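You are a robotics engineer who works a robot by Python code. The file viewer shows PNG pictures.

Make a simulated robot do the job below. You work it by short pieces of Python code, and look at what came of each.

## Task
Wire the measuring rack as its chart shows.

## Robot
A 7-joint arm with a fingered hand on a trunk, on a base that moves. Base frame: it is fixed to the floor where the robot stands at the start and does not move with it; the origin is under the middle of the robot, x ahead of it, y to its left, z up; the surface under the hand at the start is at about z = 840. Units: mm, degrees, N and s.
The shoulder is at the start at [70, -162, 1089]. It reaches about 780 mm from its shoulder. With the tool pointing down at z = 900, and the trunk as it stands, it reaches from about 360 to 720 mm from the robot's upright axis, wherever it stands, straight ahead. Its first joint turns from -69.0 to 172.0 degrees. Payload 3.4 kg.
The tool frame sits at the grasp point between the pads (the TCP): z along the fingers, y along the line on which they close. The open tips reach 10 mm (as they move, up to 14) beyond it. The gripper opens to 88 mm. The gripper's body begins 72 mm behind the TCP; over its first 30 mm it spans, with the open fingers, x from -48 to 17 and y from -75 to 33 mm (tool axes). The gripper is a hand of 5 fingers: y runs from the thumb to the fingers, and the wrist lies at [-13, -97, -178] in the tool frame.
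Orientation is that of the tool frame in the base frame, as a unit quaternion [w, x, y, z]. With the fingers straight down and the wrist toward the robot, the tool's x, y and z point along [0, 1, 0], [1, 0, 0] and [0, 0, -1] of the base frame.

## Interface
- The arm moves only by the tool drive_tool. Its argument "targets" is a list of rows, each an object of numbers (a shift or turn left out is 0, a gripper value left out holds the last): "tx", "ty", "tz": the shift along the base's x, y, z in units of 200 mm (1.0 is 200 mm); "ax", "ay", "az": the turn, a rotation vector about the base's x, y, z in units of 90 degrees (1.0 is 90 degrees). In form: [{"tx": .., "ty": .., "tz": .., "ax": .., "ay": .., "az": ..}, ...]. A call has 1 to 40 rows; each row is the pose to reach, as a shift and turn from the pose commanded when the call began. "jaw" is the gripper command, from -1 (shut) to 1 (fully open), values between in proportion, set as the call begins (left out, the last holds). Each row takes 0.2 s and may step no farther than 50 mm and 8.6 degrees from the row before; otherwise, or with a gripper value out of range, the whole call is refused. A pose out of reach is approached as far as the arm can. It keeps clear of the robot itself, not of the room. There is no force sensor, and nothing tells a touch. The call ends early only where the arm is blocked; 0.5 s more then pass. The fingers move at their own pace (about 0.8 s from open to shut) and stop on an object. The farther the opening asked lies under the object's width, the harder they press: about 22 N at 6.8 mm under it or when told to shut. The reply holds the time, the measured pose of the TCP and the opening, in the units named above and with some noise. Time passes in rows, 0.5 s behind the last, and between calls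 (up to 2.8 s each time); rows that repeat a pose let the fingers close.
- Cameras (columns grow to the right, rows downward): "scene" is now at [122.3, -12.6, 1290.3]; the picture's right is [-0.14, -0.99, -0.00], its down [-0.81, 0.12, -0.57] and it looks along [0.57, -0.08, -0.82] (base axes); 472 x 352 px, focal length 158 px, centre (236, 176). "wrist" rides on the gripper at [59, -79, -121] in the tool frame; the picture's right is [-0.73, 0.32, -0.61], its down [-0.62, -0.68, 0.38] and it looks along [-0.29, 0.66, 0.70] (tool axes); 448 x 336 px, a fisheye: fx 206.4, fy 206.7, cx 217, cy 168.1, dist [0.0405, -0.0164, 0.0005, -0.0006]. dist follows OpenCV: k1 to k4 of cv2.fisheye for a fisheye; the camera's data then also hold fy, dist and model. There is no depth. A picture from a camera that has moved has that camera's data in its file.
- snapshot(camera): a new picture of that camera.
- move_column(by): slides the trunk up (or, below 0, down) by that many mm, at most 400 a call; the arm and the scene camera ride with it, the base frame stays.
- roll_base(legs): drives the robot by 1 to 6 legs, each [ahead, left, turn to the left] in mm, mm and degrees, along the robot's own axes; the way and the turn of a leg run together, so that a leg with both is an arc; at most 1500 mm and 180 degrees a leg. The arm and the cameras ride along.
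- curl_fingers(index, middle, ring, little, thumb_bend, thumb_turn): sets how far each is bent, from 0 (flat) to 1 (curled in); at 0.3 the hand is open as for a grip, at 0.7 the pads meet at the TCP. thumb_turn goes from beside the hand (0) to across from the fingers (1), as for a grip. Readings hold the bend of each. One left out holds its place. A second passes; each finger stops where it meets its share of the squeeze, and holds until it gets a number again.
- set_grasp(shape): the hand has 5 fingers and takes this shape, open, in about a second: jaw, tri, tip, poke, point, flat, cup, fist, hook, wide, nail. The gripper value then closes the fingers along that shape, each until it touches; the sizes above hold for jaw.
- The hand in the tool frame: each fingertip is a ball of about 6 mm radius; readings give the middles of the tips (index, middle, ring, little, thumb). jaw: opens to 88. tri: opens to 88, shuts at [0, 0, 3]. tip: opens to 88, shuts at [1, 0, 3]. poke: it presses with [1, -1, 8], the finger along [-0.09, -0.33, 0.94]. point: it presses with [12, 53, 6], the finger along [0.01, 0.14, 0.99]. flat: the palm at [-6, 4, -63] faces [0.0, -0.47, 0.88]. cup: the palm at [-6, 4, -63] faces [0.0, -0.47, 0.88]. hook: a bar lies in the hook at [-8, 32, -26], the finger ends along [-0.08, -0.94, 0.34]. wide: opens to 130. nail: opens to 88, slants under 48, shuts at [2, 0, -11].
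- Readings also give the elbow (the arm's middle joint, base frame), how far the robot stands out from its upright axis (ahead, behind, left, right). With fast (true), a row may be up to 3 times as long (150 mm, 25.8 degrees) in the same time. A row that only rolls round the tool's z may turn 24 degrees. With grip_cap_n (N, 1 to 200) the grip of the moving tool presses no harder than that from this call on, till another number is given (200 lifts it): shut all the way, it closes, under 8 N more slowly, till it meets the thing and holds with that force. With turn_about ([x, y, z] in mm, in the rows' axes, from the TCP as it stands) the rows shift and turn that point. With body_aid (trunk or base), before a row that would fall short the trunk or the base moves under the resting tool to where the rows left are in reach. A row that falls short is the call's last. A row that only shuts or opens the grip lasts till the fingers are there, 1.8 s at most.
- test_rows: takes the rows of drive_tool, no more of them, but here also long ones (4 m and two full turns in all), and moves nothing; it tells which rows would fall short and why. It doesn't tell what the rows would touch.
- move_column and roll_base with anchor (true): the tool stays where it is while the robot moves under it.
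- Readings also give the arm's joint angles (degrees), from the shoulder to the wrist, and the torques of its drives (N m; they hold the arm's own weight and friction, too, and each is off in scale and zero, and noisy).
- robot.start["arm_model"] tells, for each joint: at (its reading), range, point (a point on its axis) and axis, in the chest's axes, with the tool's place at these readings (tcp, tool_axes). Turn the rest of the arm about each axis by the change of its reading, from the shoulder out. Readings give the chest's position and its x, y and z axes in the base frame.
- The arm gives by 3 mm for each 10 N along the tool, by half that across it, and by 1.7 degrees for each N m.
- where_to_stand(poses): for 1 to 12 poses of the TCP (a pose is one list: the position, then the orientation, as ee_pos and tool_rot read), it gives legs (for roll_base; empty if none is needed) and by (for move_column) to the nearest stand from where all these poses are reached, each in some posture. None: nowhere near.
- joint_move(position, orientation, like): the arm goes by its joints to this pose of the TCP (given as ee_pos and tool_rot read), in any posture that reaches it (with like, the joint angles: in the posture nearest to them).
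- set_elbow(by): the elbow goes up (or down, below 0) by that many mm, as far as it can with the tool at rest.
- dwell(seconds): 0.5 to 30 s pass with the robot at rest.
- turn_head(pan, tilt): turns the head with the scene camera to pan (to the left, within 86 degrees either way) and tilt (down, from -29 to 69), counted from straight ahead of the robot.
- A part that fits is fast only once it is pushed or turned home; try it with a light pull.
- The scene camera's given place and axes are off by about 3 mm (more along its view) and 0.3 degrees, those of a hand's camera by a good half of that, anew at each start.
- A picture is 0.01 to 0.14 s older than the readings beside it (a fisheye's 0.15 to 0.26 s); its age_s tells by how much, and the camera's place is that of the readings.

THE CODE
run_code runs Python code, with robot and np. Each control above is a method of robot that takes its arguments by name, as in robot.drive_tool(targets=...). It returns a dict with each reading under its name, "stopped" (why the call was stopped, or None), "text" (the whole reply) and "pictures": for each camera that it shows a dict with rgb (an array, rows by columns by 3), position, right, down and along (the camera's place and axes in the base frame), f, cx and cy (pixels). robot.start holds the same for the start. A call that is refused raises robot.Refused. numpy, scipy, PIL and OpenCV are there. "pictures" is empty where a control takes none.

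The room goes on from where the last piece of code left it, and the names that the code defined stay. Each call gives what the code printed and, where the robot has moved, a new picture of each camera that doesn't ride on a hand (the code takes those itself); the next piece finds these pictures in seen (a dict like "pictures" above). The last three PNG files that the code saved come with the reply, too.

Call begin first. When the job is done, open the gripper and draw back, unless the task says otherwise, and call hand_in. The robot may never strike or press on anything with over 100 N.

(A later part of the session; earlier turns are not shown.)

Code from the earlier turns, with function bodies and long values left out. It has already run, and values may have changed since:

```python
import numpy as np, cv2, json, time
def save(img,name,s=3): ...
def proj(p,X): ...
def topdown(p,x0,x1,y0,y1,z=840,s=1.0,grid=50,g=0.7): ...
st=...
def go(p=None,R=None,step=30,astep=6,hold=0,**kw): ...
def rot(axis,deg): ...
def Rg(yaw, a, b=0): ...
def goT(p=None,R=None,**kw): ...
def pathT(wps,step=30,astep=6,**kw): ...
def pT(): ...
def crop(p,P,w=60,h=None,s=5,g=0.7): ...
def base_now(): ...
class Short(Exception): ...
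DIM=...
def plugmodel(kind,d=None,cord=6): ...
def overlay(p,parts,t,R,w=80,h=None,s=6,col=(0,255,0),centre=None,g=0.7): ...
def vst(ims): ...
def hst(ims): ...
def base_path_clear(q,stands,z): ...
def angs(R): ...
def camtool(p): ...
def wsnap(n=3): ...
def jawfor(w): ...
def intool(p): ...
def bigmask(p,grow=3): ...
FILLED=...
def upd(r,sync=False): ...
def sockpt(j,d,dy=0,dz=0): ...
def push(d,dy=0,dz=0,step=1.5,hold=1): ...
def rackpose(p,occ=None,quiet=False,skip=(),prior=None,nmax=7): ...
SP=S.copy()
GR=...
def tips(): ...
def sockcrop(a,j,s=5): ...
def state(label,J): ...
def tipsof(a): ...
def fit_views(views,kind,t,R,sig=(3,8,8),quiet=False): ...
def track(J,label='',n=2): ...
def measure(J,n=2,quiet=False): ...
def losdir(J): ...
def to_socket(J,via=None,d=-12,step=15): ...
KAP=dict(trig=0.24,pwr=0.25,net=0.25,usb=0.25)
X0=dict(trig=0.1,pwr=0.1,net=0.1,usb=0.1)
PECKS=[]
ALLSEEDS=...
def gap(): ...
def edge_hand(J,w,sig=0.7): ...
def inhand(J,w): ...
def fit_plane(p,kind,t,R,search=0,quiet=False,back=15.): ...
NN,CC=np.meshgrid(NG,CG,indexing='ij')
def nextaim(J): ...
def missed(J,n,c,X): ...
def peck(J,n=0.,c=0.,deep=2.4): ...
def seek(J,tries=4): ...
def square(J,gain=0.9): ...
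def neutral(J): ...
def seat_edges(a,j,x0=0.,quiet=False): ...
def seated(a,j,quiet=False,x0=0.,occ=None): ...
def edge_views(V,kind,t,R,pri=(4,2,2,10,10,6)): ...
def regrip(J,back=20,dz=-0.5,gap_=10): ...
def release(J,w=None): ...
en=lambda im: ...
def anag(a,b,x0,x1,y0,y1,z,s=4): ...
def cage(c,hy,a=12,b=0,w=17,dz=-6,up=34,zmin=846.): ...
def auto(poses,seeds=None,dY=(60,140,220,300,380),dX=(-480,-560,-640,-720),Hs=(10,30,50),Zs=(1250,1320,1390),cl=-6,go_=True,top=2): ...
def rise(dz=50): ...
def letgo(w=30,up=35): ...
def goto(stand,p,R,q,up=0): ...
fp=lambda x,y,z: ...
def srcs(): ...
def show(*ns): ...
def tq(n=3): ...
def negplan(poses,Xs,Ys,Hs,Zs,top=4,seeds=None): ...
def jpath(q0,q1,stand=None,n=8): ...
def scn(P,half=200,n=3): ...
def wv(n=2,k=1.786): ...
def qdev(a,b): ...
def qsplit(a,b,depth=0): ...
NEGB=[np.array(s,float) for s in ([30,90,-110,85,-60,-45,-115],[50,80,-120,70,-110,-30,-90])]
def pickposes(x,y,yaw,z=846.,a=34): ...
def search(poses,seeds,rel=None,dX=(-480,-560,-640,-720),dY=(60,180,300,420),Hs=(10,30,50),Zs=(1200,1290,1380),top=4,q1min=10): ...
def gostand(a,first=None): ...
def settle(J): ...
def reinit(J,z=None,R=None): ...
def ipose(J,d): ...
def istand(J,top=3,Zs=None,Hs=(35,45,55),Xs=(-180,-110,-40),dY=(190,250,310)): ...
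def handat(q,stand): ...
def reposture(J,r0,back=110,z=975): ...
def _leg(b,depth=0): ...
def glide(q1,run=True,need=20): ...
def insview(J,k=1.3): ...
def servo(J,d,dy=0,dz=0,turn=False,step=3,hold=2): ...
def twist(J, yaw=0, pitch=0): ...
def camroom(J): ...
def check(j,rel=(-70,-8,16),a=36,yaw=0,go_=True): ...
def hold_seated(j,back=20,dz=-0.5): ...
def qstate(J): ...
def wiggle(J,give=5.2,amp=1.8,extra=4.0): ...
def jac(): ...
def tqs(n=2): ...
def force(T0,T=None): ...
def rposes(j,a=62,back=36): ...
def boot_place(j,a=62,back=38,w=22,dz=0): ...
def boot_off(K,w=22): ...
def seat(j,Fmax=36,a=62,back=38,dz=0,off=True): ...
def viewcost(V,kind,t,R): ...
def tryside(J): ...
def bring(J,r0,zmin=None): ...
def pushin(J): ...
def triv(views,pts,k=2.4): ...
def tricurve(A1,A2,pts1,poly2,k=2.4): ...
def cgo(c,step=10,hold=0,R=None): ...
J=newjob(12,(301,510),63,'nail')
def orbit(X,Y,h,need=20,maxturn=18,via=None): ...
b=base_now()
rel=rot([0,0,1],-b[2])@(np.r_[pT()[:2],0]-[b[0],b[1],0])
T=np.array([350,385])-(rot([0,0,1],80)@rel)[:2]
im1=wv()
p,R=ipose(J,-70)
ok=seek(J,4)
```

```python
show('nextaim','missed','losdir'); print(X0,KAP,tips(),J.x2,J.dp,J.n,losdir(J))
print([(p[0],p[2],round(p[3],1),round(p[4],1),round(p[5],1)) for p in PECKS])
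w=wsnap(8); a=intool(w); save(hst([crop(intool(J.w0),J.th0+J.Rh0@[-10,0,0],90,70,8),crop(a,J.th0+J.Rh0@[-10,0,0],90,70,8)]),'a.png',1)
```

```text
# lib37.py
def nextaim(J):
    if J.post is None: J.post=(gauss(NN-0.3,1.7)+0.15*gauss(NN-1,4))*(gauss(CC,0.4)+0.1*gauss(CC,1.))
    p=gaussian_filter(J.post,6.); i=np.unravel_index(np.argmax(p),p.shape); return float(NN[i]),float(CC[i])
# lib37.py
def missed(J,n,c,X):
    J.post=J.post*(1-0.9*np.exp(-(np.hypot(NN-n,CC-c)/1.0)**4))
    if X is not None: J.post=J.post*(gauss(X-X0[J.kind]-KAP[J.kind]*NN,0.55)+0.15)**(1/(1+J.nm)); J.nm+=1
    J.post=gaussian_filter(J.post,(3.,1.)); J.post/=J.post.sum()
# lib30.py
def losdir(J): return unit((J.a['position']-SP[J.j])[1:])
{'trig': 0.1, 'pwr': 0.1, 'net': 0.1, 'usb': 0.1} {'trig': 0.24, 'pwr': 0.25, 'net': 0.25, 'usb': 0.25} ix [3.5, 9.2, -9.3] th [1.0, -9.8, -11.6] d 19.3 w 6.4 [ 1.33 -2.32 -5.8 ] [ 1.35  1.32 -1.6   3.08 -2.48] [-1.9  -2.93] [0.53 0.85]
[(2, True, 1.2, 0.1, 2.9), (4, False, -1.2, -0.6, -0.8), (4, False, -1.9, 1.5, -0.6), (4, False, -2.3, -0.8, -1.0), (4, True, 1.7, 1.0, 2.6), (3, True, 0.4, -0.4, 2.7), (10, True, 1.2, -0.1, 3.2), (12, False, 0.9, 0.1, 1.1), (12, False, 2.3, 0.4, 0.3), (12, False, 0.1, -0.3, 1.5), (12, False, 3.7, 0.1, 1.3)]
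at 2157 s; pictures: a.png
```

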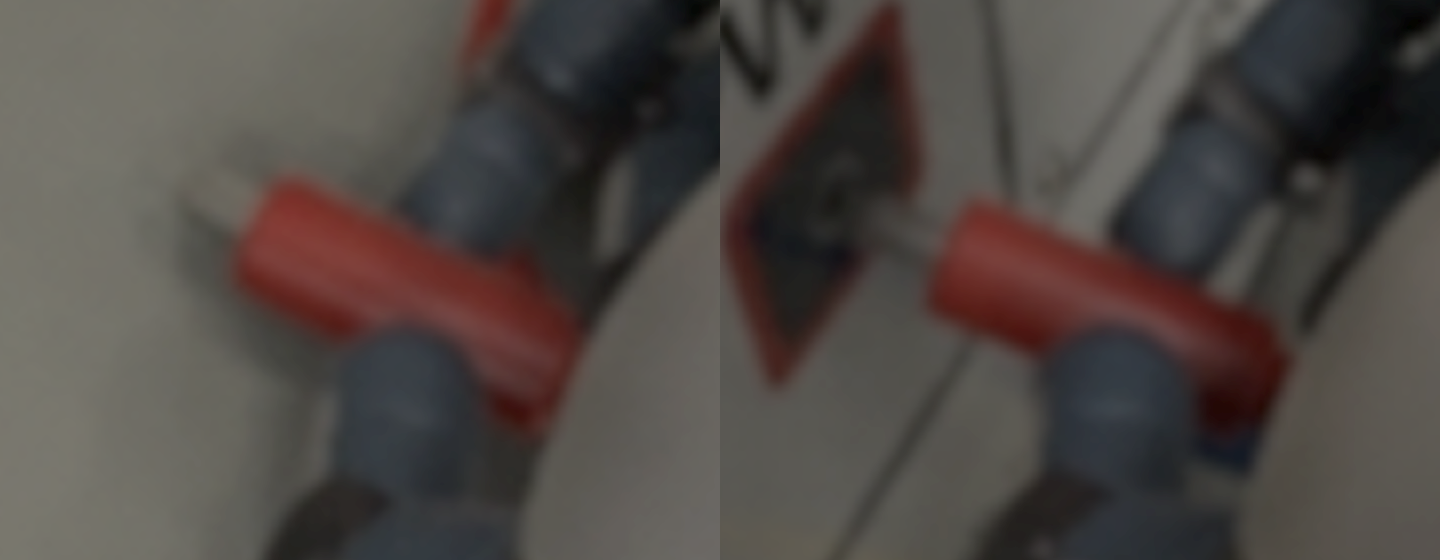

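```python
print(nextaim(J), (J.post.sum(0) if NN[0,0]!=NN[0,1] else J.post.sum(1))[::10].round(3), np.unique(NN)[::10])
ok=seek(J,3); print(ok,tips()); save(insview(J,1.6),'a.png',1)
```

```text
(2.1999999999999567, -0.39999999999999813) [0.   0.   0.   0.   0.   0.   0.   0.   0.01 0.01 0.01 0.01 0.02 0.01 0.01 0.01 0.01 0.   0.   0.   0.  ] [-10.  -9.  -8.  -7.  -6.  -5.  -4.  -3.  -2.  -1.  -0.   1.   2.   3.   4.   5.   6.   7.   8.   9.  10.]
peck 2.2 -0.4 miss steps 5 X [-0.9, -0.5, 0.3, 1.1, 0.7] n,c 2.1 1.6 ang [ 4. -2. -7.] dp [ 0.5  1.6 -1.4  7.  -4.9]
peck 2.2 -0.4 miss steps 5 X [-1.2, -0.0, 0.3, 0.4, 0.9] n,c 1.2 -0.2 ang [-0. -1. -7.] dp [ 0.2  2.5 -0.4  5.6 -7.2]
peck 2.8 -0.4 IN steps 10 X [1.9, 2.1, 2.6, 3.0, 3.8] n,c 2.8 0.8 ang [ 3. -1. -7.] dp [ 0.6  1.7 -1.4  5.9 -8.2]
True ix [2.4, 7.8, -9.6] th [1.3, -9.5, -12.2] d 17.5 w 5.1
at 2177 s; pictures: scene, a.png
```

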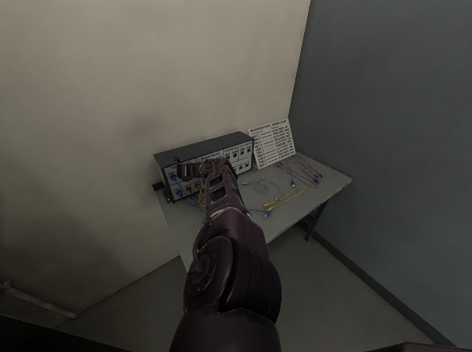

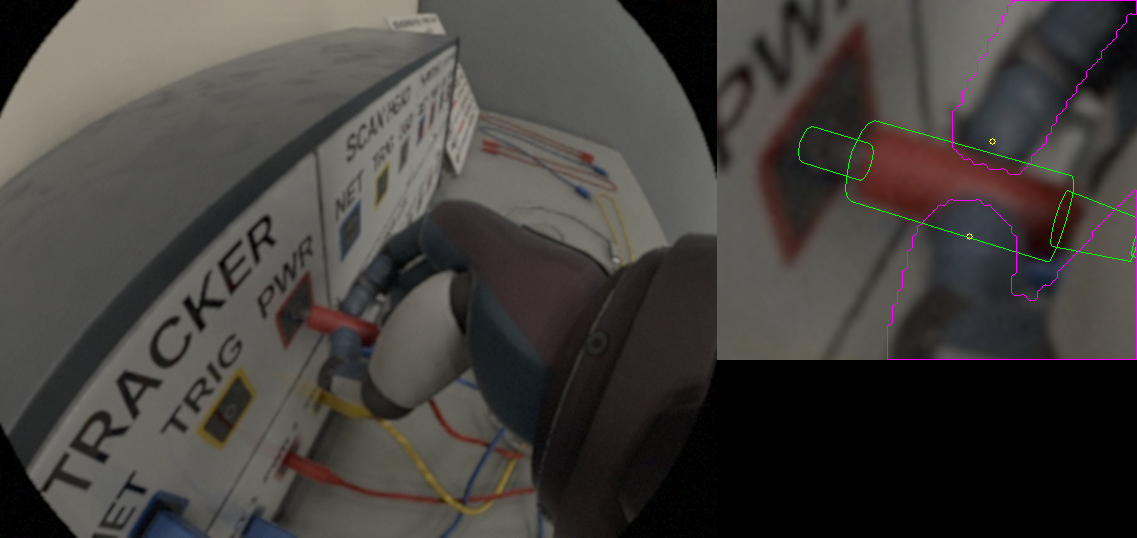

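```python
J.offn=neutral(J); square(J)
for k in range(4):
    push(1.8,step=0.9); measure(J,n=1)
    if J.rel[0]>9.3 or -(J.a['off'][0]-J.offn[0])>4: break
print(tips()); save(hst([insview(J,1.6),sockcrop(J.a,J.j)]),'a.png',1)
```

```text
pinch off axis [-2.3 -2.2] move [ 0.8 -0.3]
  tip [ 3.8 -0.9 -2.6] ang [ 3. -1. -8.] trk [  0.3  -2.4 -13.9] dp [ 0.2  1.7 -1.2  6.  -8.3] off [-1.  -1.8  0.1] n 5
  tip [ 4.  -0.8 -2.5] ang [ 4. -2. -8.] trk [ -0.5  -2.3 -14.8] dp [-0.6  1.6 -1.1  6.4 -8.8] off [-1.8 -1.9  0.5] n 5
  tip [ 3.6 -0.5 -1.6] ang [ 4. -0. -8.] trk [ -2.   -2.1 -14.1] dp [-2.2  1.7 -0.5  6.8 -7.3] off [-2.1 -1.9  0.2] n 5
  tip [ 3.5 -1.7 -3. ] ang [ 0. -2. -5.] trk [ -4.9  -1.9 -10.3] dp [-5.1  1.5 -0.6  2.6 -8.9] off [-1.5 -1.3  0.1] n 5
  tip [ 3.1 -1.  -1. ] ang [ 1.  2. -4.] trk [-5.9 -2.  -8.4] dp [-6.2  1.8 -0.2  3.4 -5.3] off [-2.1 -1.1  0.1] n 5
ix [2.4, 7.8, -9.6] th [1.5, -10.5, -12.2] d 18.5 w 5.3
at 2181 s; pictures: scene, a.png
```

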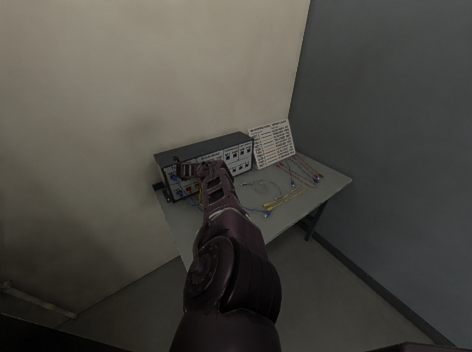

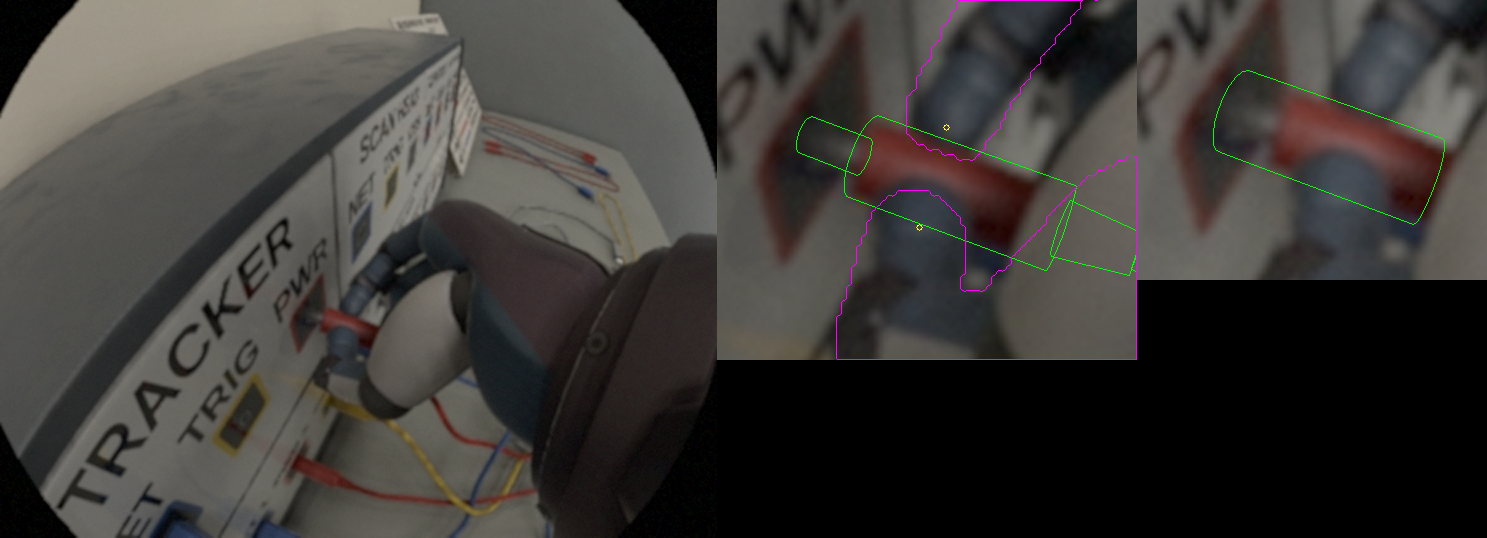

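```python
def zoom(J,n=6,s=9):
    w=wsnap(n); A=rackpose(w,bigmask(w),quiet=True,prior=J.off,skip=(J.j,)); im=crop(A,sockpt(J.j,-8),60,50,s).copy()
    c=proj(A,np.array([sockpt(J.j,-8)]))[0]; u=proj(A,np.array([SP[J.j]]))[0]; cv2.drawMarker(im,(int((u[0]-c[0]+30)*s),int((u[1]-c[1]+25)*s)),(0,255,0),0,8,1); return im
v=losdir(J); u=np.array([v[1],-v[0]]); ims=[zoom(J)]
push(-1.0,step=1); push(0,*(u*2),step=1); measure(J,n=1); ims.append(zoom(J))
push(0,*(-u*4),step=1); measure(J,n=1); ims.append(zoom(J)); push(0,*(u*2),step=1); measure(J,n=1)
save(hst(ims),'a.png',1); print(tips())
```

```text
tip [ 3.2 -1.9 -2.4] ang [-2.  0. -3.] trk [-6.7 -2.2 -6.8] dp [-6.9  1.7 -0.8  1.1 -6.9] off [-0.8 -2.4  1. ] n 5
  tip [ 3.2 -1.6 -2.3] ang [-0. -1. -5.] trk [-6.6 -2.  -9.4] dp [-6.8  1.6 -0.6  2.3 -8.3] off [-0.8  0.3 -0.2] n 5
  tip [ 3.3 -1.5 -2.5] ang [-0. -1. -5.] trk [-6.5 -2.  -9.3] dp [-6.7  1.6 -0.6  2.3 -8.3] off [-0.9 -1.   0.4] n 5
ix [2.4, 7.8, -9.6] th [3.3, -9.5, -11.7] d 17.5 w 5.1
at 2185 s; pictures: scene, a.png
```

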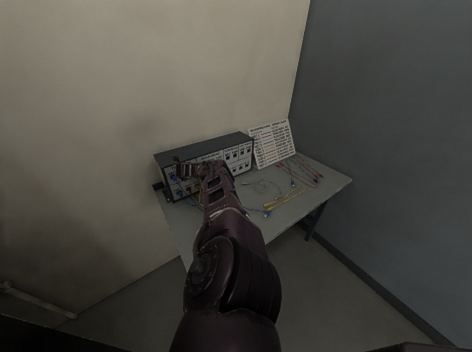

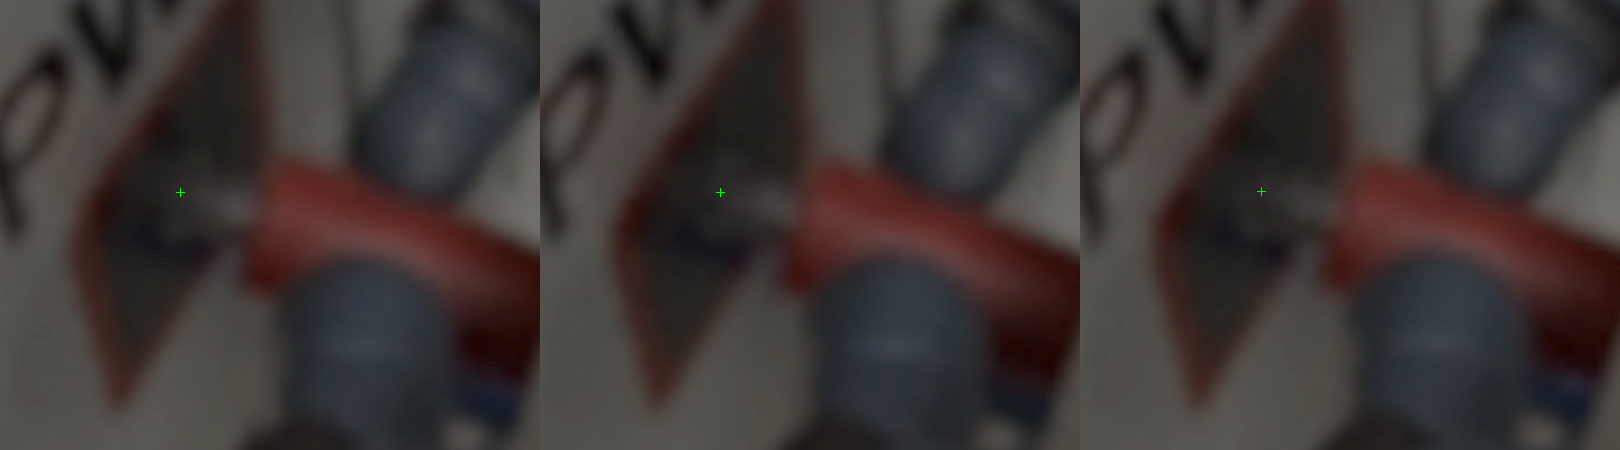

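```python
print('neutral',J.offn.round(1),'pinch',(RK.T@(camtool(J.a)[0]+camtool(J.a)[1]@tipsof(J.w).mean(0)-SP[J.j])).round(1))
T0=tqs(2)
for k in range(5):
    push(0,*(v*1.0),step=1); measure(J,n=2,quiet=True); tt,Rt=camtool(J.a)
    print(k,'tips rel',(RK.T@(tt+Rt@tipsof(J.w).mean(0)-SP[J.j])).round(1),'off-n',(J.a['off']-J.offn).round(1),'F',force(T0,tqs(1)).round(1),'tip',J.rel.round(1),J.ang.round())
save(zoom(J),'a.png',1); print(tips())
```

```text
neutral [-0.1 -0.2  0.4] pinch [-16.   -2.1  -0.3]
0 tips rel [-16.1  -2.   -0.2] off-n [-0.7 -1.2 -0.7] F [0.6 0.1 0.8] tip [ 3.1 -1.9 -2.1] [-2.  0. -3.]
1 tips rel [-15.3  -1.8   0.8] off-n [ 0.  -1.4 -0.6] F [0.7 0.  0.4] tip [ 2.8 -1.8 -1. ] [-2.  0. -2.]
2 tips rel [-15.   -1.3   1.4] off-n [ 0.1 -1.7 -1.2] F [1.  0.2 0.8] tip [ 3.  -1.4 -1.1] [-3.  1. -2.]
3 tips rel [-15.1  -1.    3.1] off-n [ 0.2 -1.9 -0.4] F [-2.3  1.4  1.6] tip [ 3.5 -0.9  0.3] [-2.  0. -2.]
4 tips rel [-15.1  -0.8   3.4] off-n [ 0.3 -2.2 -0.8] F [-2.9  2.   2.4] tip [ 3.5 -0.7  0.7] [-2.  0. -2.]
ix [2.4, 7.8, -9.6] th [3.9, -9.9, -12.1] d 17.9 w 4.9
at 2191 s; pictures: scene, a.png
```

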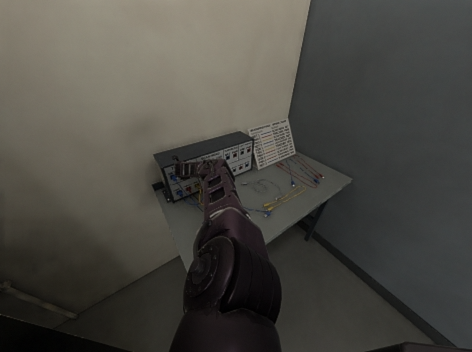

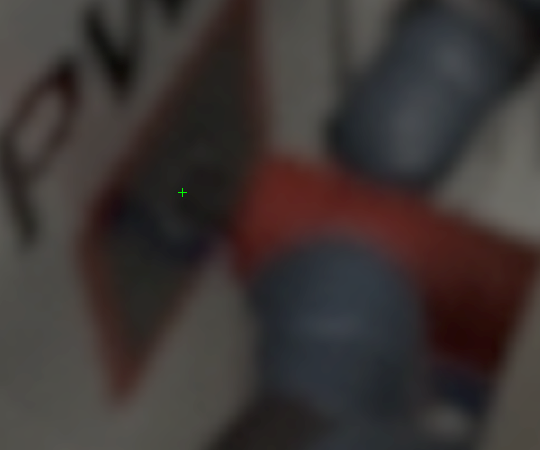

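```python
push(0,-1.2,0,step=1); ims=[]
for k in range(3):
    push(1.5,0,0.3,step=0.8); measure(J,n=2,quiet=True); tt,Rt=camtool(J.a)
    print(k,'tips rel',(RK.T@(tt+Rt@tipsof(J.w).mean(0)-SP[J.j])).round(1),'off-n',(J.a['off']-J.offn).round(1),'F',force(T0,tqs(1)).round(1),'tip',J.rel.round(1),J.ang.round(),J.dp.round(1)); ims.append(zoom(J,4))
    if J.dp[0]<-8.5: break
save(hst(ims),'a.png',1); print(tips())
```

```text
0 tips rel [-14.4  -1.2   3.4] off-n [ 0.5 -1.6 -0.4] F [-1.9  0.9  0.9] tip [ 3.4 -0.4  2.9] [-0.  3. -3.] [-8.8  1.9 -0.8  2.6 -4.3]
ix [2.4, 7.8, -9.6] th [1.4, -10.3, -12.3] d 18.3 w 4.8
at 2193 s; pictures: scene, a.png
```

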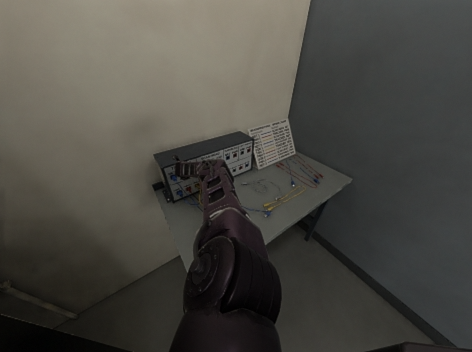

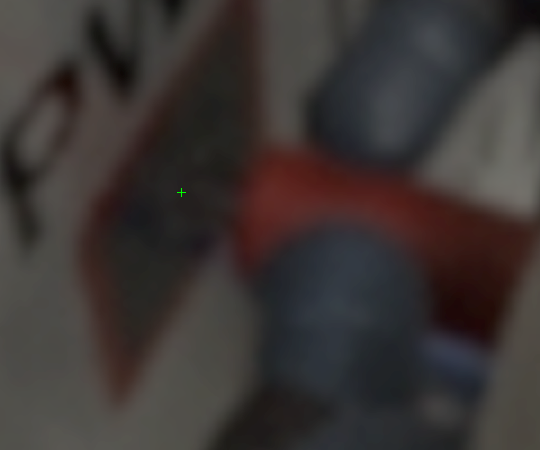

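```python
go(hold=3,jaw=-1,grip_cap_n=200,quiet=True,free=False); print(tips()); ims=[zoom(J,4)]
for k in range(2):
    push(2,step=0.8); A=rackpose(wsnap(2),quiet=True,prior=J.off,skip=(J.j,)); tt,Rt=camtool(A)
    print(k,'tips rel',(RK.T@(tt+Rt@tipsof(st.w if False else wsnap(1)).mean(0)-SP[J.j])).round(1),'off-n',(A['off']-J.offn).round(1),'F',force(T0,tqs(1)).round(1),tips()); ims.append(zoom(J,4))
save(hst(ims),'a.png',1)
```

```text
ix [2.4, 7.8, -9.6] th [1.4, -10.3, -12.3] d 18.3 w 3.0
0 tips rel [-14.   -1.6   4.1] off-n [-1.  -1.8  0.2] F [2.4 0.3 0.1] ix [2.4, 7.8, -9.6] th [1.4, -10.3, -12.3] d 18.3 w 2.9
1 tips rel [-11.9  -1.8   3.7] off-n [-1.  -1.6  0.3] F [4.  0.6 1.7] ix [2.4, 7.8, -9.6] th [0.7, -9.6, -11.6] d 17.6 w 2.9
at 2197 s; pictures: scene, a.png
```

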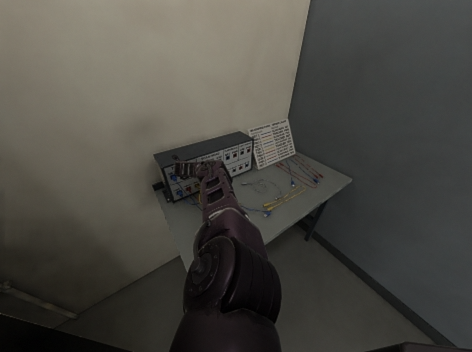

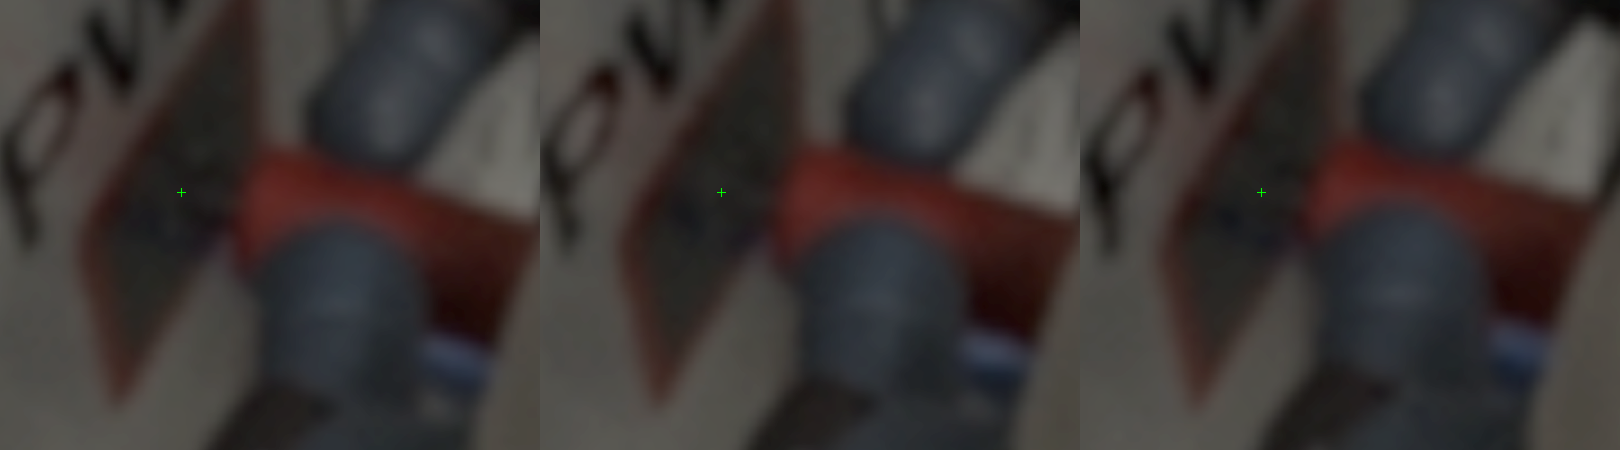

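```python
go(hold=4,jaw=jawfor(21),quiet=True,free=False); ims=[zoom(J,4,7)]
push(-13,0.5,0,step=4); A=rackpose(wsnap(4),quiet=True,prior=J.off,skip=(J.j,)); ims.append(sockcrop(A,J.j)); print(seated(A,J.j,x0=-5.))
tt,Rt=camtool(A); print('pinch point rel',(RK.T@(tt+Rt@GR['nail']['P']-SP[J.j])).round(1),tips()); save(hst(ims),'a.png',1.3)
```

```text
seated TR PWR depth,across,turn [-2.6   0.68  1.76]
[-2.6   0.68  1.76]
pinch point rel [-19.8   3.3   4.8] ix [1.8, 17.0, -10.1] th [2.0, -16.9, -12.1] d 34.0 w 21.9
at 2200 s; pictures: scene, a.png
```

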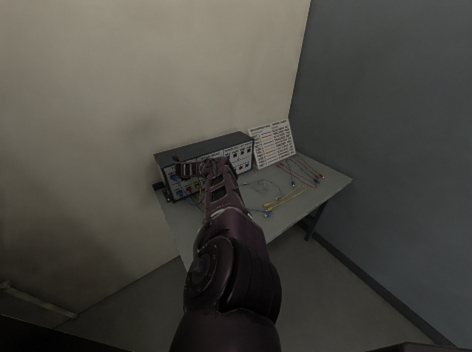

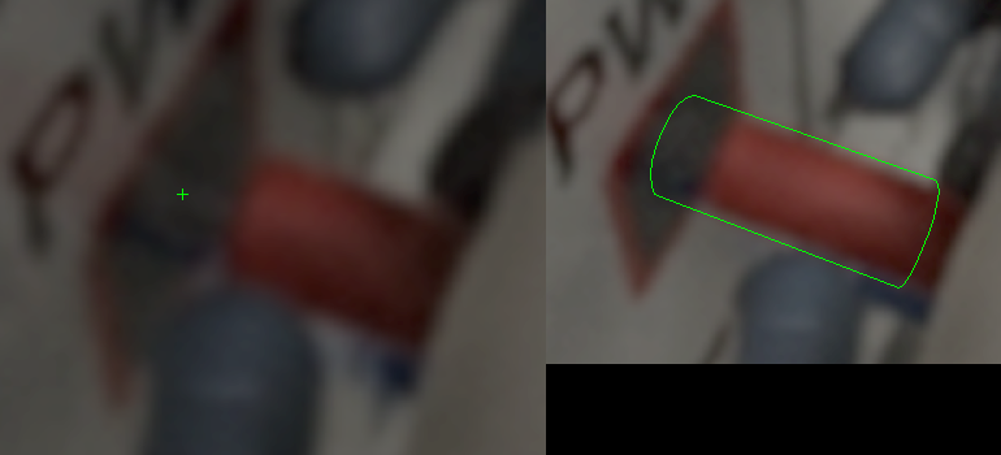

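```python
push(-5.5,-2.0,-6.3,step=2.5,hold=2); A=rackpose(wsnap(3),quiet=True,prior=J.off,skip=(J.j,)); tt,Rt=camtool(A); print('pinch point rel',(RK.T@(tt+Rt@GR['nail']['P']-SP[J.j])).round(1))
J.off0=A['off'].copy(); go(hold=3,jaw=-1,grip_cap_n=5,quiet=True,free=False); go(hold=2,jaw=-1,grip_cap_n=200,quiet=True,free=False); print(tips())
J.th=Rt.T@(sockpt(J.j,-5)-tt); J.Rh=Rt.T@RK; ims=[state('grip',J)]; h0=J.hx
for k in range(5):
    push(2.5,step=1); ims.append(state('push',J))
    if J.give>5 or J.hx-h0>8: break
print(tips()); save(vst([hst(ims[:3]),hst(ims[3:])]) if len(ims)>3 else hst(ims),'a.png',1.1)
```

```text
pinch point rel [-27.1   0.7  -1.8]
ix [2.8, 8.0, -10.3] th [2.3, -12.3, -11.4] d 20.3 w 4.6
   grip handX 617.9 give 1.1 off [ 1.8 -1.2  1.2] tq45 [-0.34, -0.43] camX 577 w 4.6
   push handX 618.0 give 3.5 off [-0.6 -1.3  0.9] tq45 [-0.28, -0.74] camX 577 w 4.6
   push handX 618.4 give 5.7 off [-2.7 -1.7  0.7] tq45 [-0.92, -1.65] camX 577 w 4.6
ix [2.8, 8.0, -10.3] th [1.1, -10.5, -11.8] d 18.6 w 4.6
at 2206 s; pictures: scene, a.png
```

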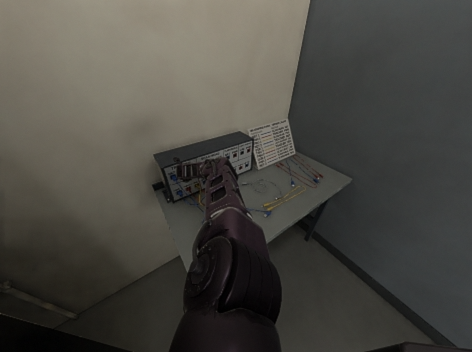

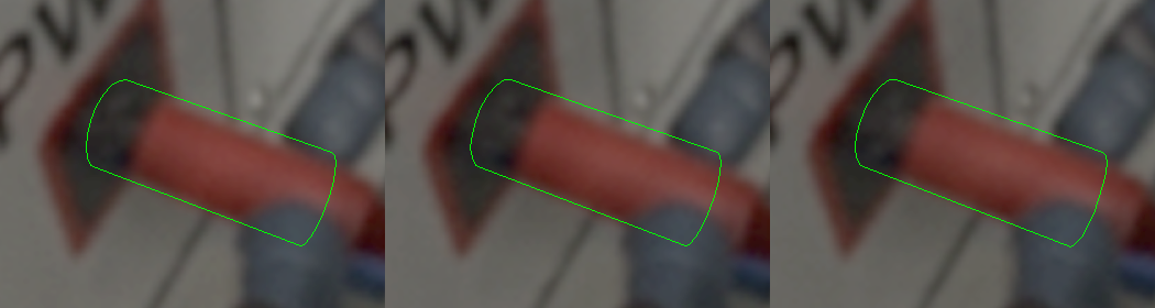

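```python
ims=[]
for dy,dz in ((-0.8,1.0),(-0.5,1.0),(0,1.0)):
    push(0,dy,dz,step=0.7); ims.append(state('move',J))
    if J.give<3.5: break
for k in range(3):
    if J.give>5.5: break
    push(2,step=1); ims.append(state('push',J))
print(tips()); save(vst([hst(ims[:3]),hst(ims[3:])]) if len(ims)>3 else hst(ims),'a.png',1.1)
```

```text
move handX 619.3 give 4.8 off [-1.9 -1.3  0.2] tq45 [-0.86, -1.83] camX 578 w 4.5
   move handX 619.3 give 4.8 off [-1.9 -0.9 -0.7] tq45 [-1.06, -1.82] camX 578 w 4.5
   move handX 619.4 give 4.7 off [-1.7 -1.2 -0.7] tq45 [-1.41, -1.91] camX 578 w 4.3
   push handX 620.4 give 5.6 off [-2.8 -1.3 -0.1] tq45 [-1.03, -1.84] camX 579 w 4.9
ix [3.1, 7.3, -9.7] th [0.7, -12.9, -11.7] d 20.4 w 4.9
at 2209 s; pictures: scene, a.png
```

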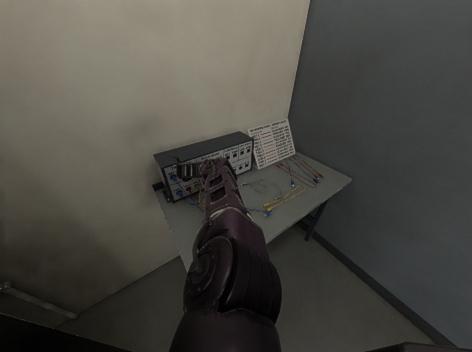

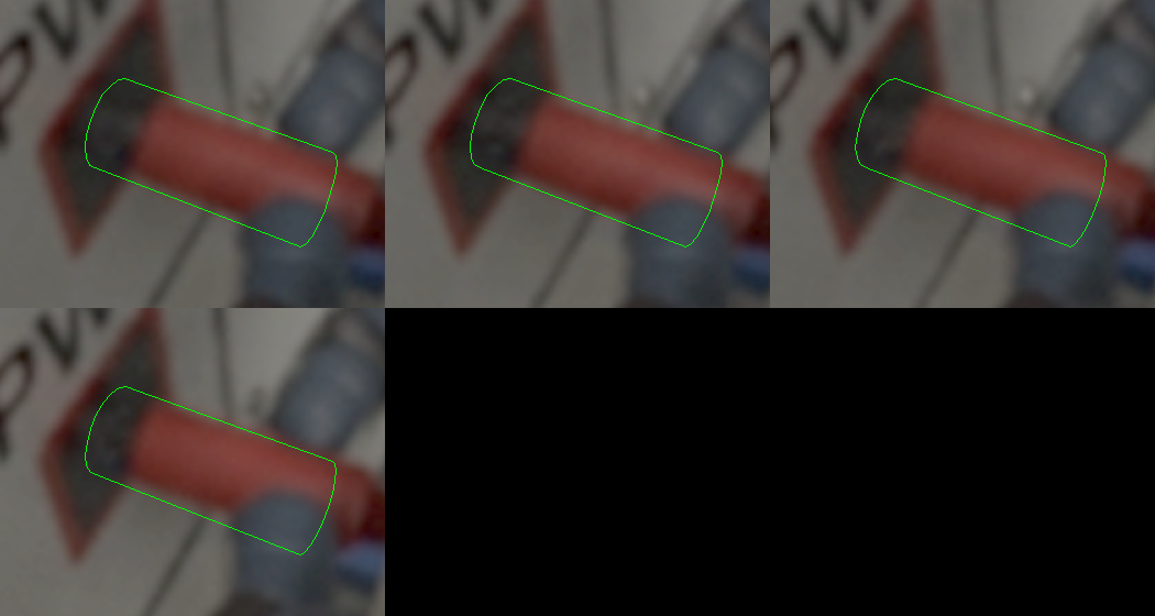

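```python
push(-4,step=2); go(hold=4,jaw=jawfor(23),quiet=True,free=False); goT(pT()+[-6,0,15],step=6,quiet=True,free=False); goT(pT()+[-32,-12,10],step=12,hold=3,quiet=True)
V=[rackpose(wsnap(4),skip=(J.j,),quiet=True)]
goT(SP[12]+[-66,-16,28],RK@Rg(0,30,32),step=15,hold=3,quiet=True); V.append(rackpose(wsnap(4),skip=(J.j,),quiet=True))
goT(SP[12]+[-66,-22,30],RK@Rg(0,30,55),step=15,hold=3,quiet=True); V.append(rackpose(wsnap(4),skip=(J.j,),quiet=True))
t,R=fit_views(V,'pwr',sockpt(12,-6),RK,sig=(6,15,8)); print('rel',(RK.T@(t-SP[12])).round(1),angs(RK.T@R).round(1),[len(a['ob']) for a in V],st.q.round())
save(vst([hst([overlay(a,plugmodel('pwr'),t,R,84,72,5) for a in V]),hst([sockcrop(a,12) for a in V])]),'a.png',1)
```

```text
views [ 635.5  396.2 1015.8] [3.1 7.4 0. ] pinch z 1013.2
rel [-4.2 -0.3  0. ] [3.5 7.4 0. ] [4, 5, 4] [ 45.  90. -81.  33. -37.  52. -90.]
at 2219 s; pictures: scene, a.png
```

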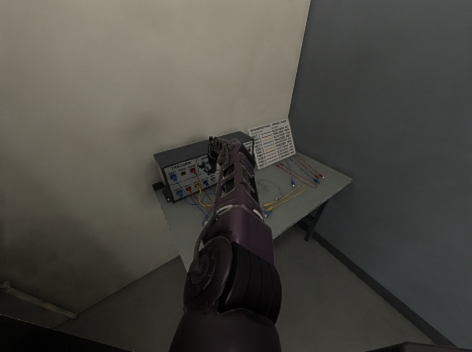

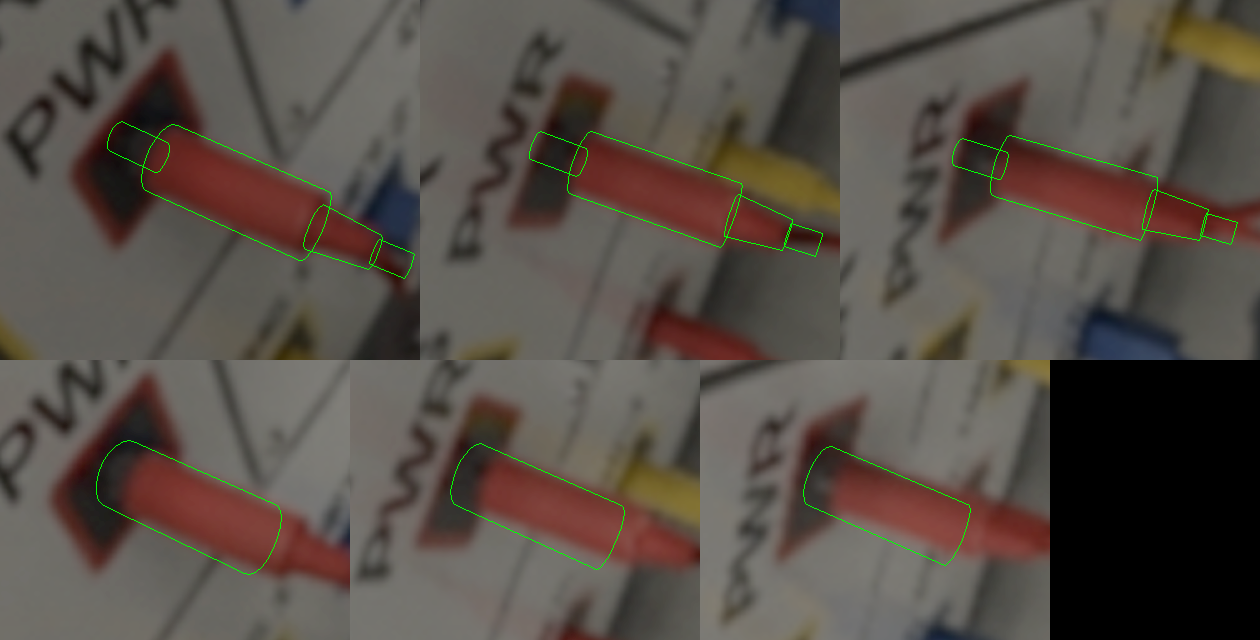

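```python
open('lib67.py','w').write('''
def grip_at(J,c,a=34,gap_=10):
    # c: the plug's centre line at the pinch, in socket axes
    R=RK@Rg(0,a); p=SP[J.j]+RK@np.array(c,float)-R@GR['nail']['P']
    pathT([(p+[-30,0,30],R),(p+[-8,0,16],R)],step=14,astep=6,hold=2,quiet=True,jaw=jawfor(DIM[J.kind][1]+gap_))
    o=rackpose(wsnap(2),quiet=True,skip=(J.j,))['off']; goT(p-o+[-1,0,2],step=5,hold=2,quiet=True,free=False)
    o=rackpose(wsnap(3),quiet=True,skip=(J.j,))['off']; goT(p-o,step=2,hold=2,quiet=True,free=False)
    A=rackpose(wsnap(3),quiet=True,skip=(J.j,)); J.off0=(A['off']+o)/2; tt,Rt=camtool(A); J.th=Rt.T@(sockpt(J.j,-3)-tt); J.Rh=Rt.T@RK
    go(hold=3,jaw=-1,grip_cap_n=5,quiet=True,free=False); go(hold=2,jaw=-1,grip_cap_n=200,quiet=True,free=False); print(tips(),J.off0.round(1))
def fstate(J,T0,label=''):
    im=qstate(J); tt,Rt=camtool(J.a); f=np.array(st.last['fingertips']); c=RK.T@(tt+Rt@((f[0]+f[4])/2)-SP[J.j])
    print(label,'tips',c.round(1),'give',(J.off0-J.a['off']).round(1),'F',force(T0).round(),'d %.1f'%gap()); return im
''')
exec(open('lib67.py').read())
goT(pT()+[-25,0,10],RK@Rg(0,34),step=12,quiet=True); print(st.q.round())
grip_at(J,(-24,-1.5,-2.9)); T0=tqs(2); ims=[fstate(J,T0,'grip')]
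push(0,1.5,2.9,step=1); ims.append(fstate(J,T0,'level'))
for k in range(4):
    push(2.5,step=1); ims.append(fstate(J,T0,'push'))
    if J.give>5.5: break
save(vst([hst(ims[:3]),hst(ims[3:])]),'a.png',1.1)
```

```text
[  37.   96.  -66.   78. -132.   69.  -24.]
ix [2.6, 4.7, -9.8] th [2.0, -12.6, -11.6] d 17.4 w 3.1 [0.8 0.1 0.1]
grip tips [-25.6  -1.3  -2.6] give [ 0.6  0.3 -0.1] F [-0.  0.  0.] d 17.4
level tips [-25.9  -1.   -0.6] give [0.9 1.6 0.7] F [-1.  3.  4.] d 17.4
push tips [-25.9  -0.4   0.4] give [ 2.6  1.3 -0.2] F [ 6.  0. -0.] d 18.0
push tips [-25.3  -1.    1.2] give [ 4.4  1.8 -1.3] F [11.  1.  1.] d 17.8
push tips [-23.7  -1.7   1.6] give [ 5.   2.1 -1.5] F [15.  1.  2.] d 17.8
at 2235 s; pictures: scene, a.png
```

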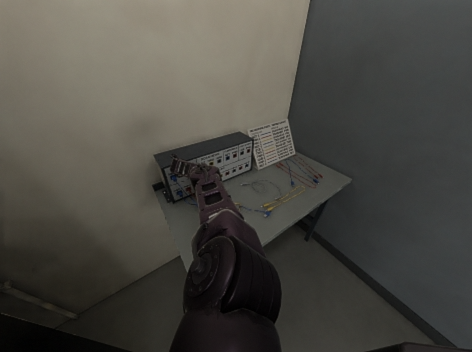

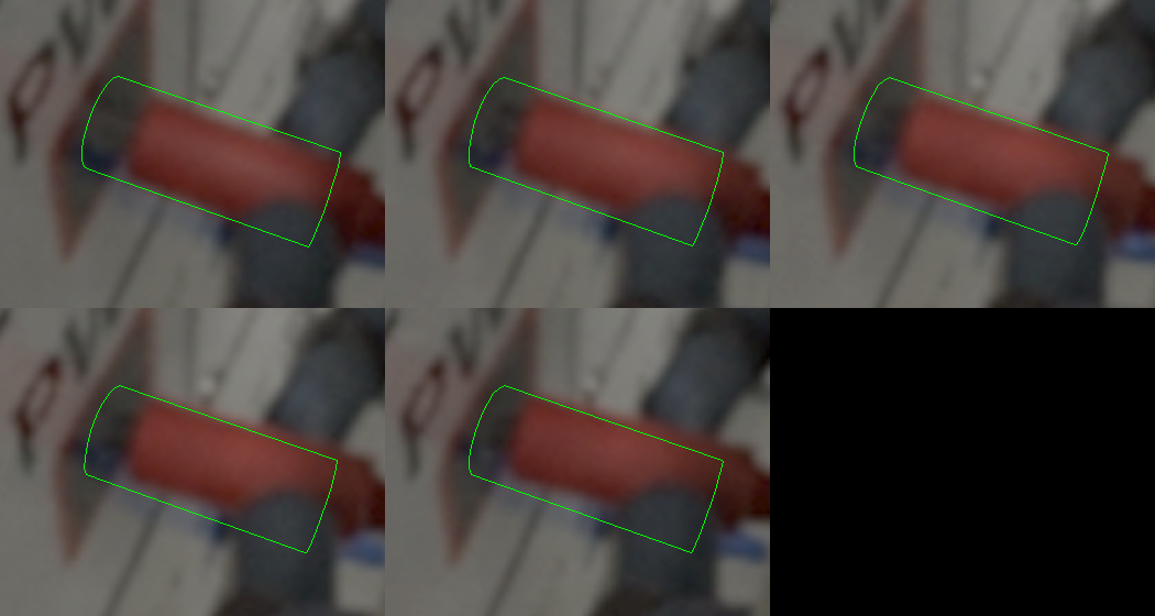

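```python
open('lib68.py','w').write('''
def tipsrel(J):
    tt,Rt=camtool(J.a); f=np.array(st.last['fingertips']); return RK.T@(tt+Rt@((f[0]+f[4])/2)-SP[J.j])
def drive(J,T0,n=8,give=5.5,c0=(0,0),travel=9):
    ims=[]; x0=tipsrel(J)[0]
    for k in range(n):
        c=tipsrel(J); e=np.clip(-(c[1:]-c0)*0.9,-1.6,1.6); g=J.off0[0]-J.a['off'][0]
        fw=0 if np.linalg.norm(c[1:]-c0)>1.6 else float(np.clip(give-g+0.6,0,2.2))
        push(fw,*e,step=0.9); ims.append(fstate(J,T0,'drive'))
        if tipsrel(J)[0]-x0>travel: break
    return ims
''')
exec(open('lib68.py').read())
ims=drive(J,T0,6,give=5.5,travel=7); save(vst([hst(ims[:3]),hst(ims[3:])]) if len(ims)>3 else hst(ims),'a.png',1.1)
```

```text
drive tips [-21.6  -0.8   0.4] give [ 3.2  3.  -1.9] F [9. 3. 0.] d 17.8
drive tips [-19.5  -0.4   0.2] give [ 3.7  3.3 -2.3] F [12.  3.  2.] d 17.6
drive tips [-19.   -0.5  -0. ] give [ 5.4  3.6 -2.2] F [18.  3.  1.] d 17.6
drive tips [-18.8  -0.2   0.2] give [ 6.   3.5 -2.2] F [18.  3.  1.] d 17.6
drive tips [-18.7  -0.1   0.2] give [ 6.   3.6 -2.3] F [18.  4.  1.] d 17.6
drive tips [-18.6  -0.1   0.5] give [ 6.   3.7 -2.8] F [18.  3.  1.] d 17.6
at 2240 s; pictures: scene, a.png
```

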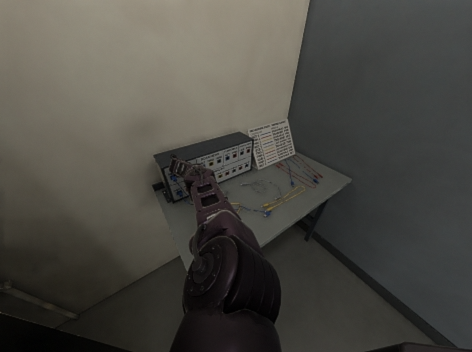

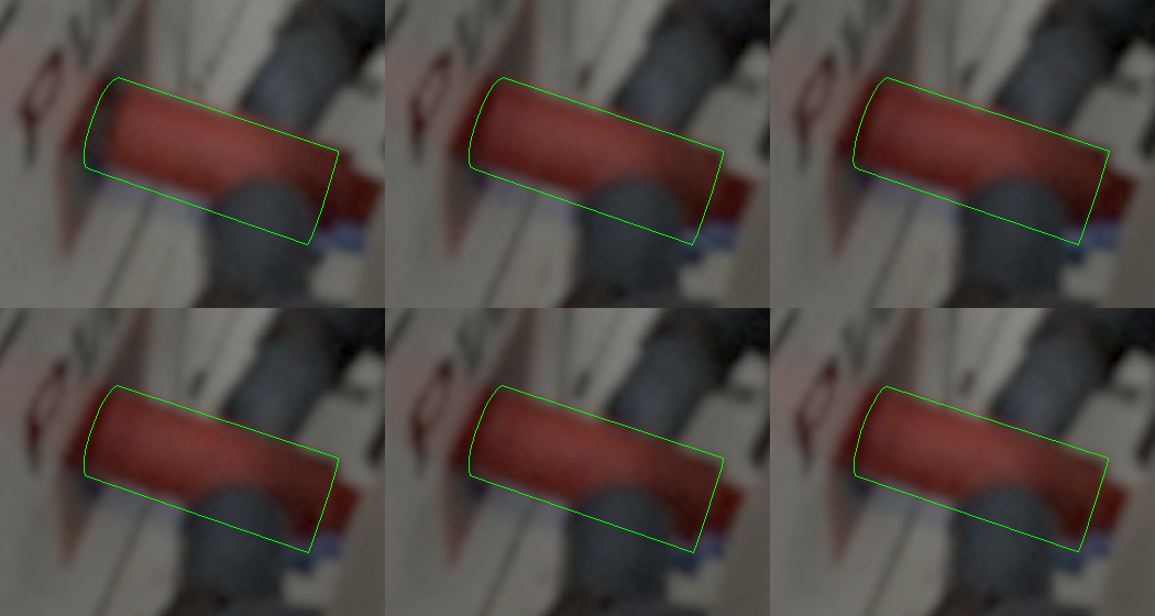

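```python
open('lib69.py','w').write('''
def release2(J,w=None):
    g=RK.T@(J.off0-J.a['off']); push(-g[0],-0.8*g[1],-0.8*g[2],step=2); go(hold=3,jaw=jawfor(w or DIM[J.kind][1]+10),quiet=True,free=False)
    goT(pT()+[-6,0,15],step=6,quiet=True,free=False); goT(pT()+[-32,-8,14],step=12,quiet=True)
    im=check(J.j,(-72,-10,34)); FILLED[J.j]=0.; return im
''')
exec(open('lib69.py').read())
im=release2(J); goT(pT()+[-70,-40,10],step=15,quiet=True)
goT(np.array([380,250,1000.]),Rg(10,25),step=20,hold=2,quiet=True); im2=wv(3)
save(hst([im2,im]),'a.png',1); save(topdown(st.w,160,660,-20,520,z=848,s=1.8,grid=20),'b.png',1); print(st.q.round())
```

```text
TR PWR depth,across,turn [ 2.42 -0.4  -0.8 ] n 3 off [-1.1 -0.4 -0.6]
[  32.  117. -103.  102. -151.   38.    3.]
at 2250 s; pictures: scene, a.png, b.png
```

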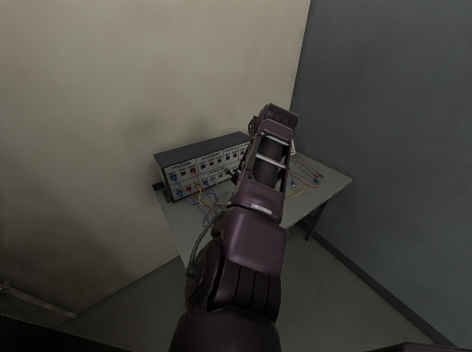

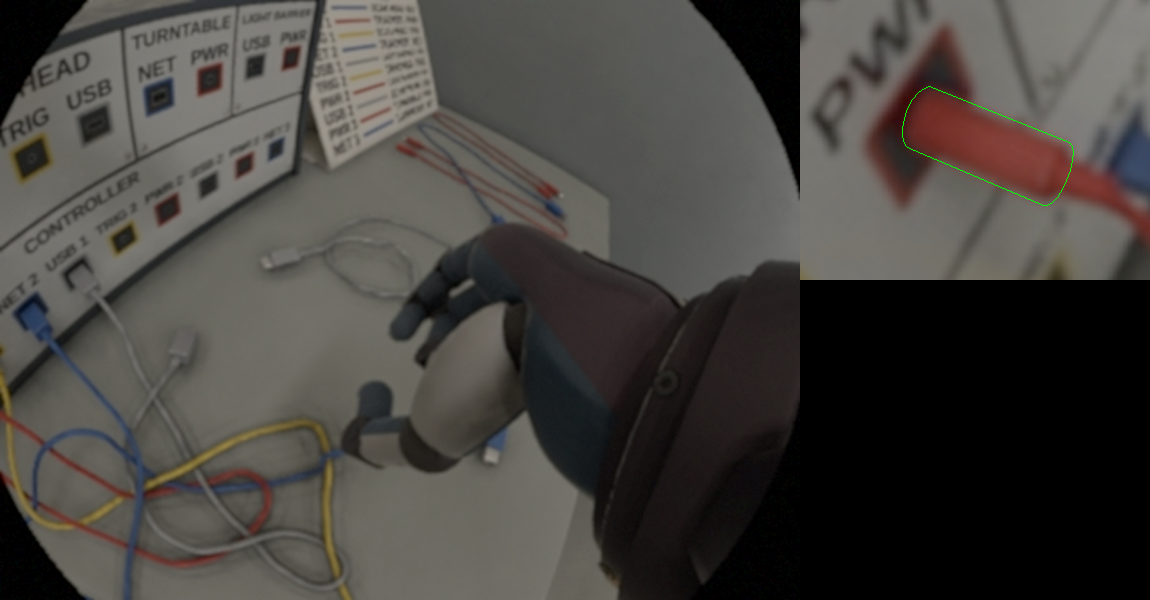

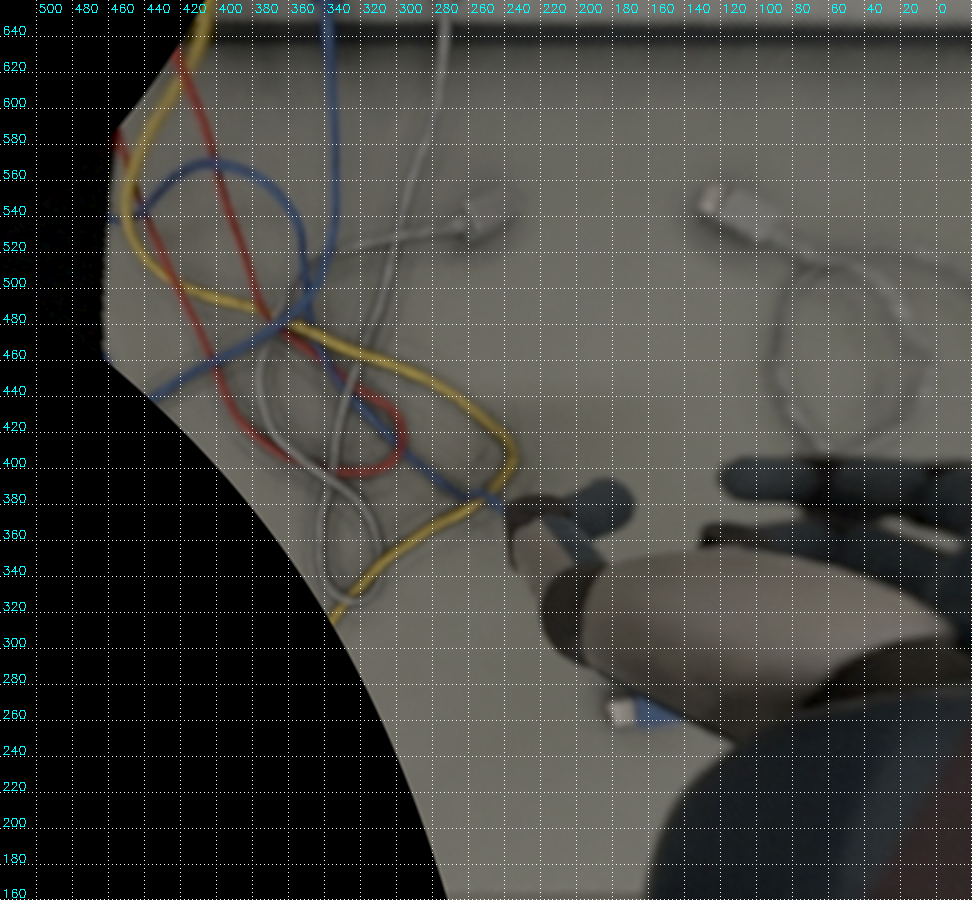

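```python
r=search(pickposes(322,136,86),[NEGB[0],ALLSEEDS[0]],dX=(-540,-620,-700),dY=(-380,-240,-100,20),Hs=(75,95,115),Zs=(1200,1290),top=4)
gostand(r[0]); goT(np.array([285,80,905.]),Rg(86,30),step=20,hold=3,quiet=True)
im=wv(4); save(hst([im,topdown(st.w,220,420,40,240,z=848,s=3,grid=20)]),'a.png',1)
```

```text
26.9 42 (-294, 122, 75, 1290) [   2   91 -101   63 -119  -39  -47] [  -6  101  -93   95  -56  -52 -119]
27.0 42 (-294, 122, 75, 1290) [  -7   91  -92   63 -118  -40  -47] [ -10  101  -89   95  -56  -53 -118]
28.6 42 (-294, 122, 75, 1200) [ -12  107  -91   77 -116  -44  -48] [  -1  117  -97  106  -62  -49 -114]
28.3 42 (-294, 122, 75, 1200) [ -13  107  -91   77 -116  -44  -48] [  -2  117  -97  106  -62  -49 -114]
stand [-289.  122.   75. 1288.] tcp [331.  88. 949.] q [   6.  105. -102.   76. -124.  -38.  -45.]
at 2262 s; pictures: scene, a.png
```

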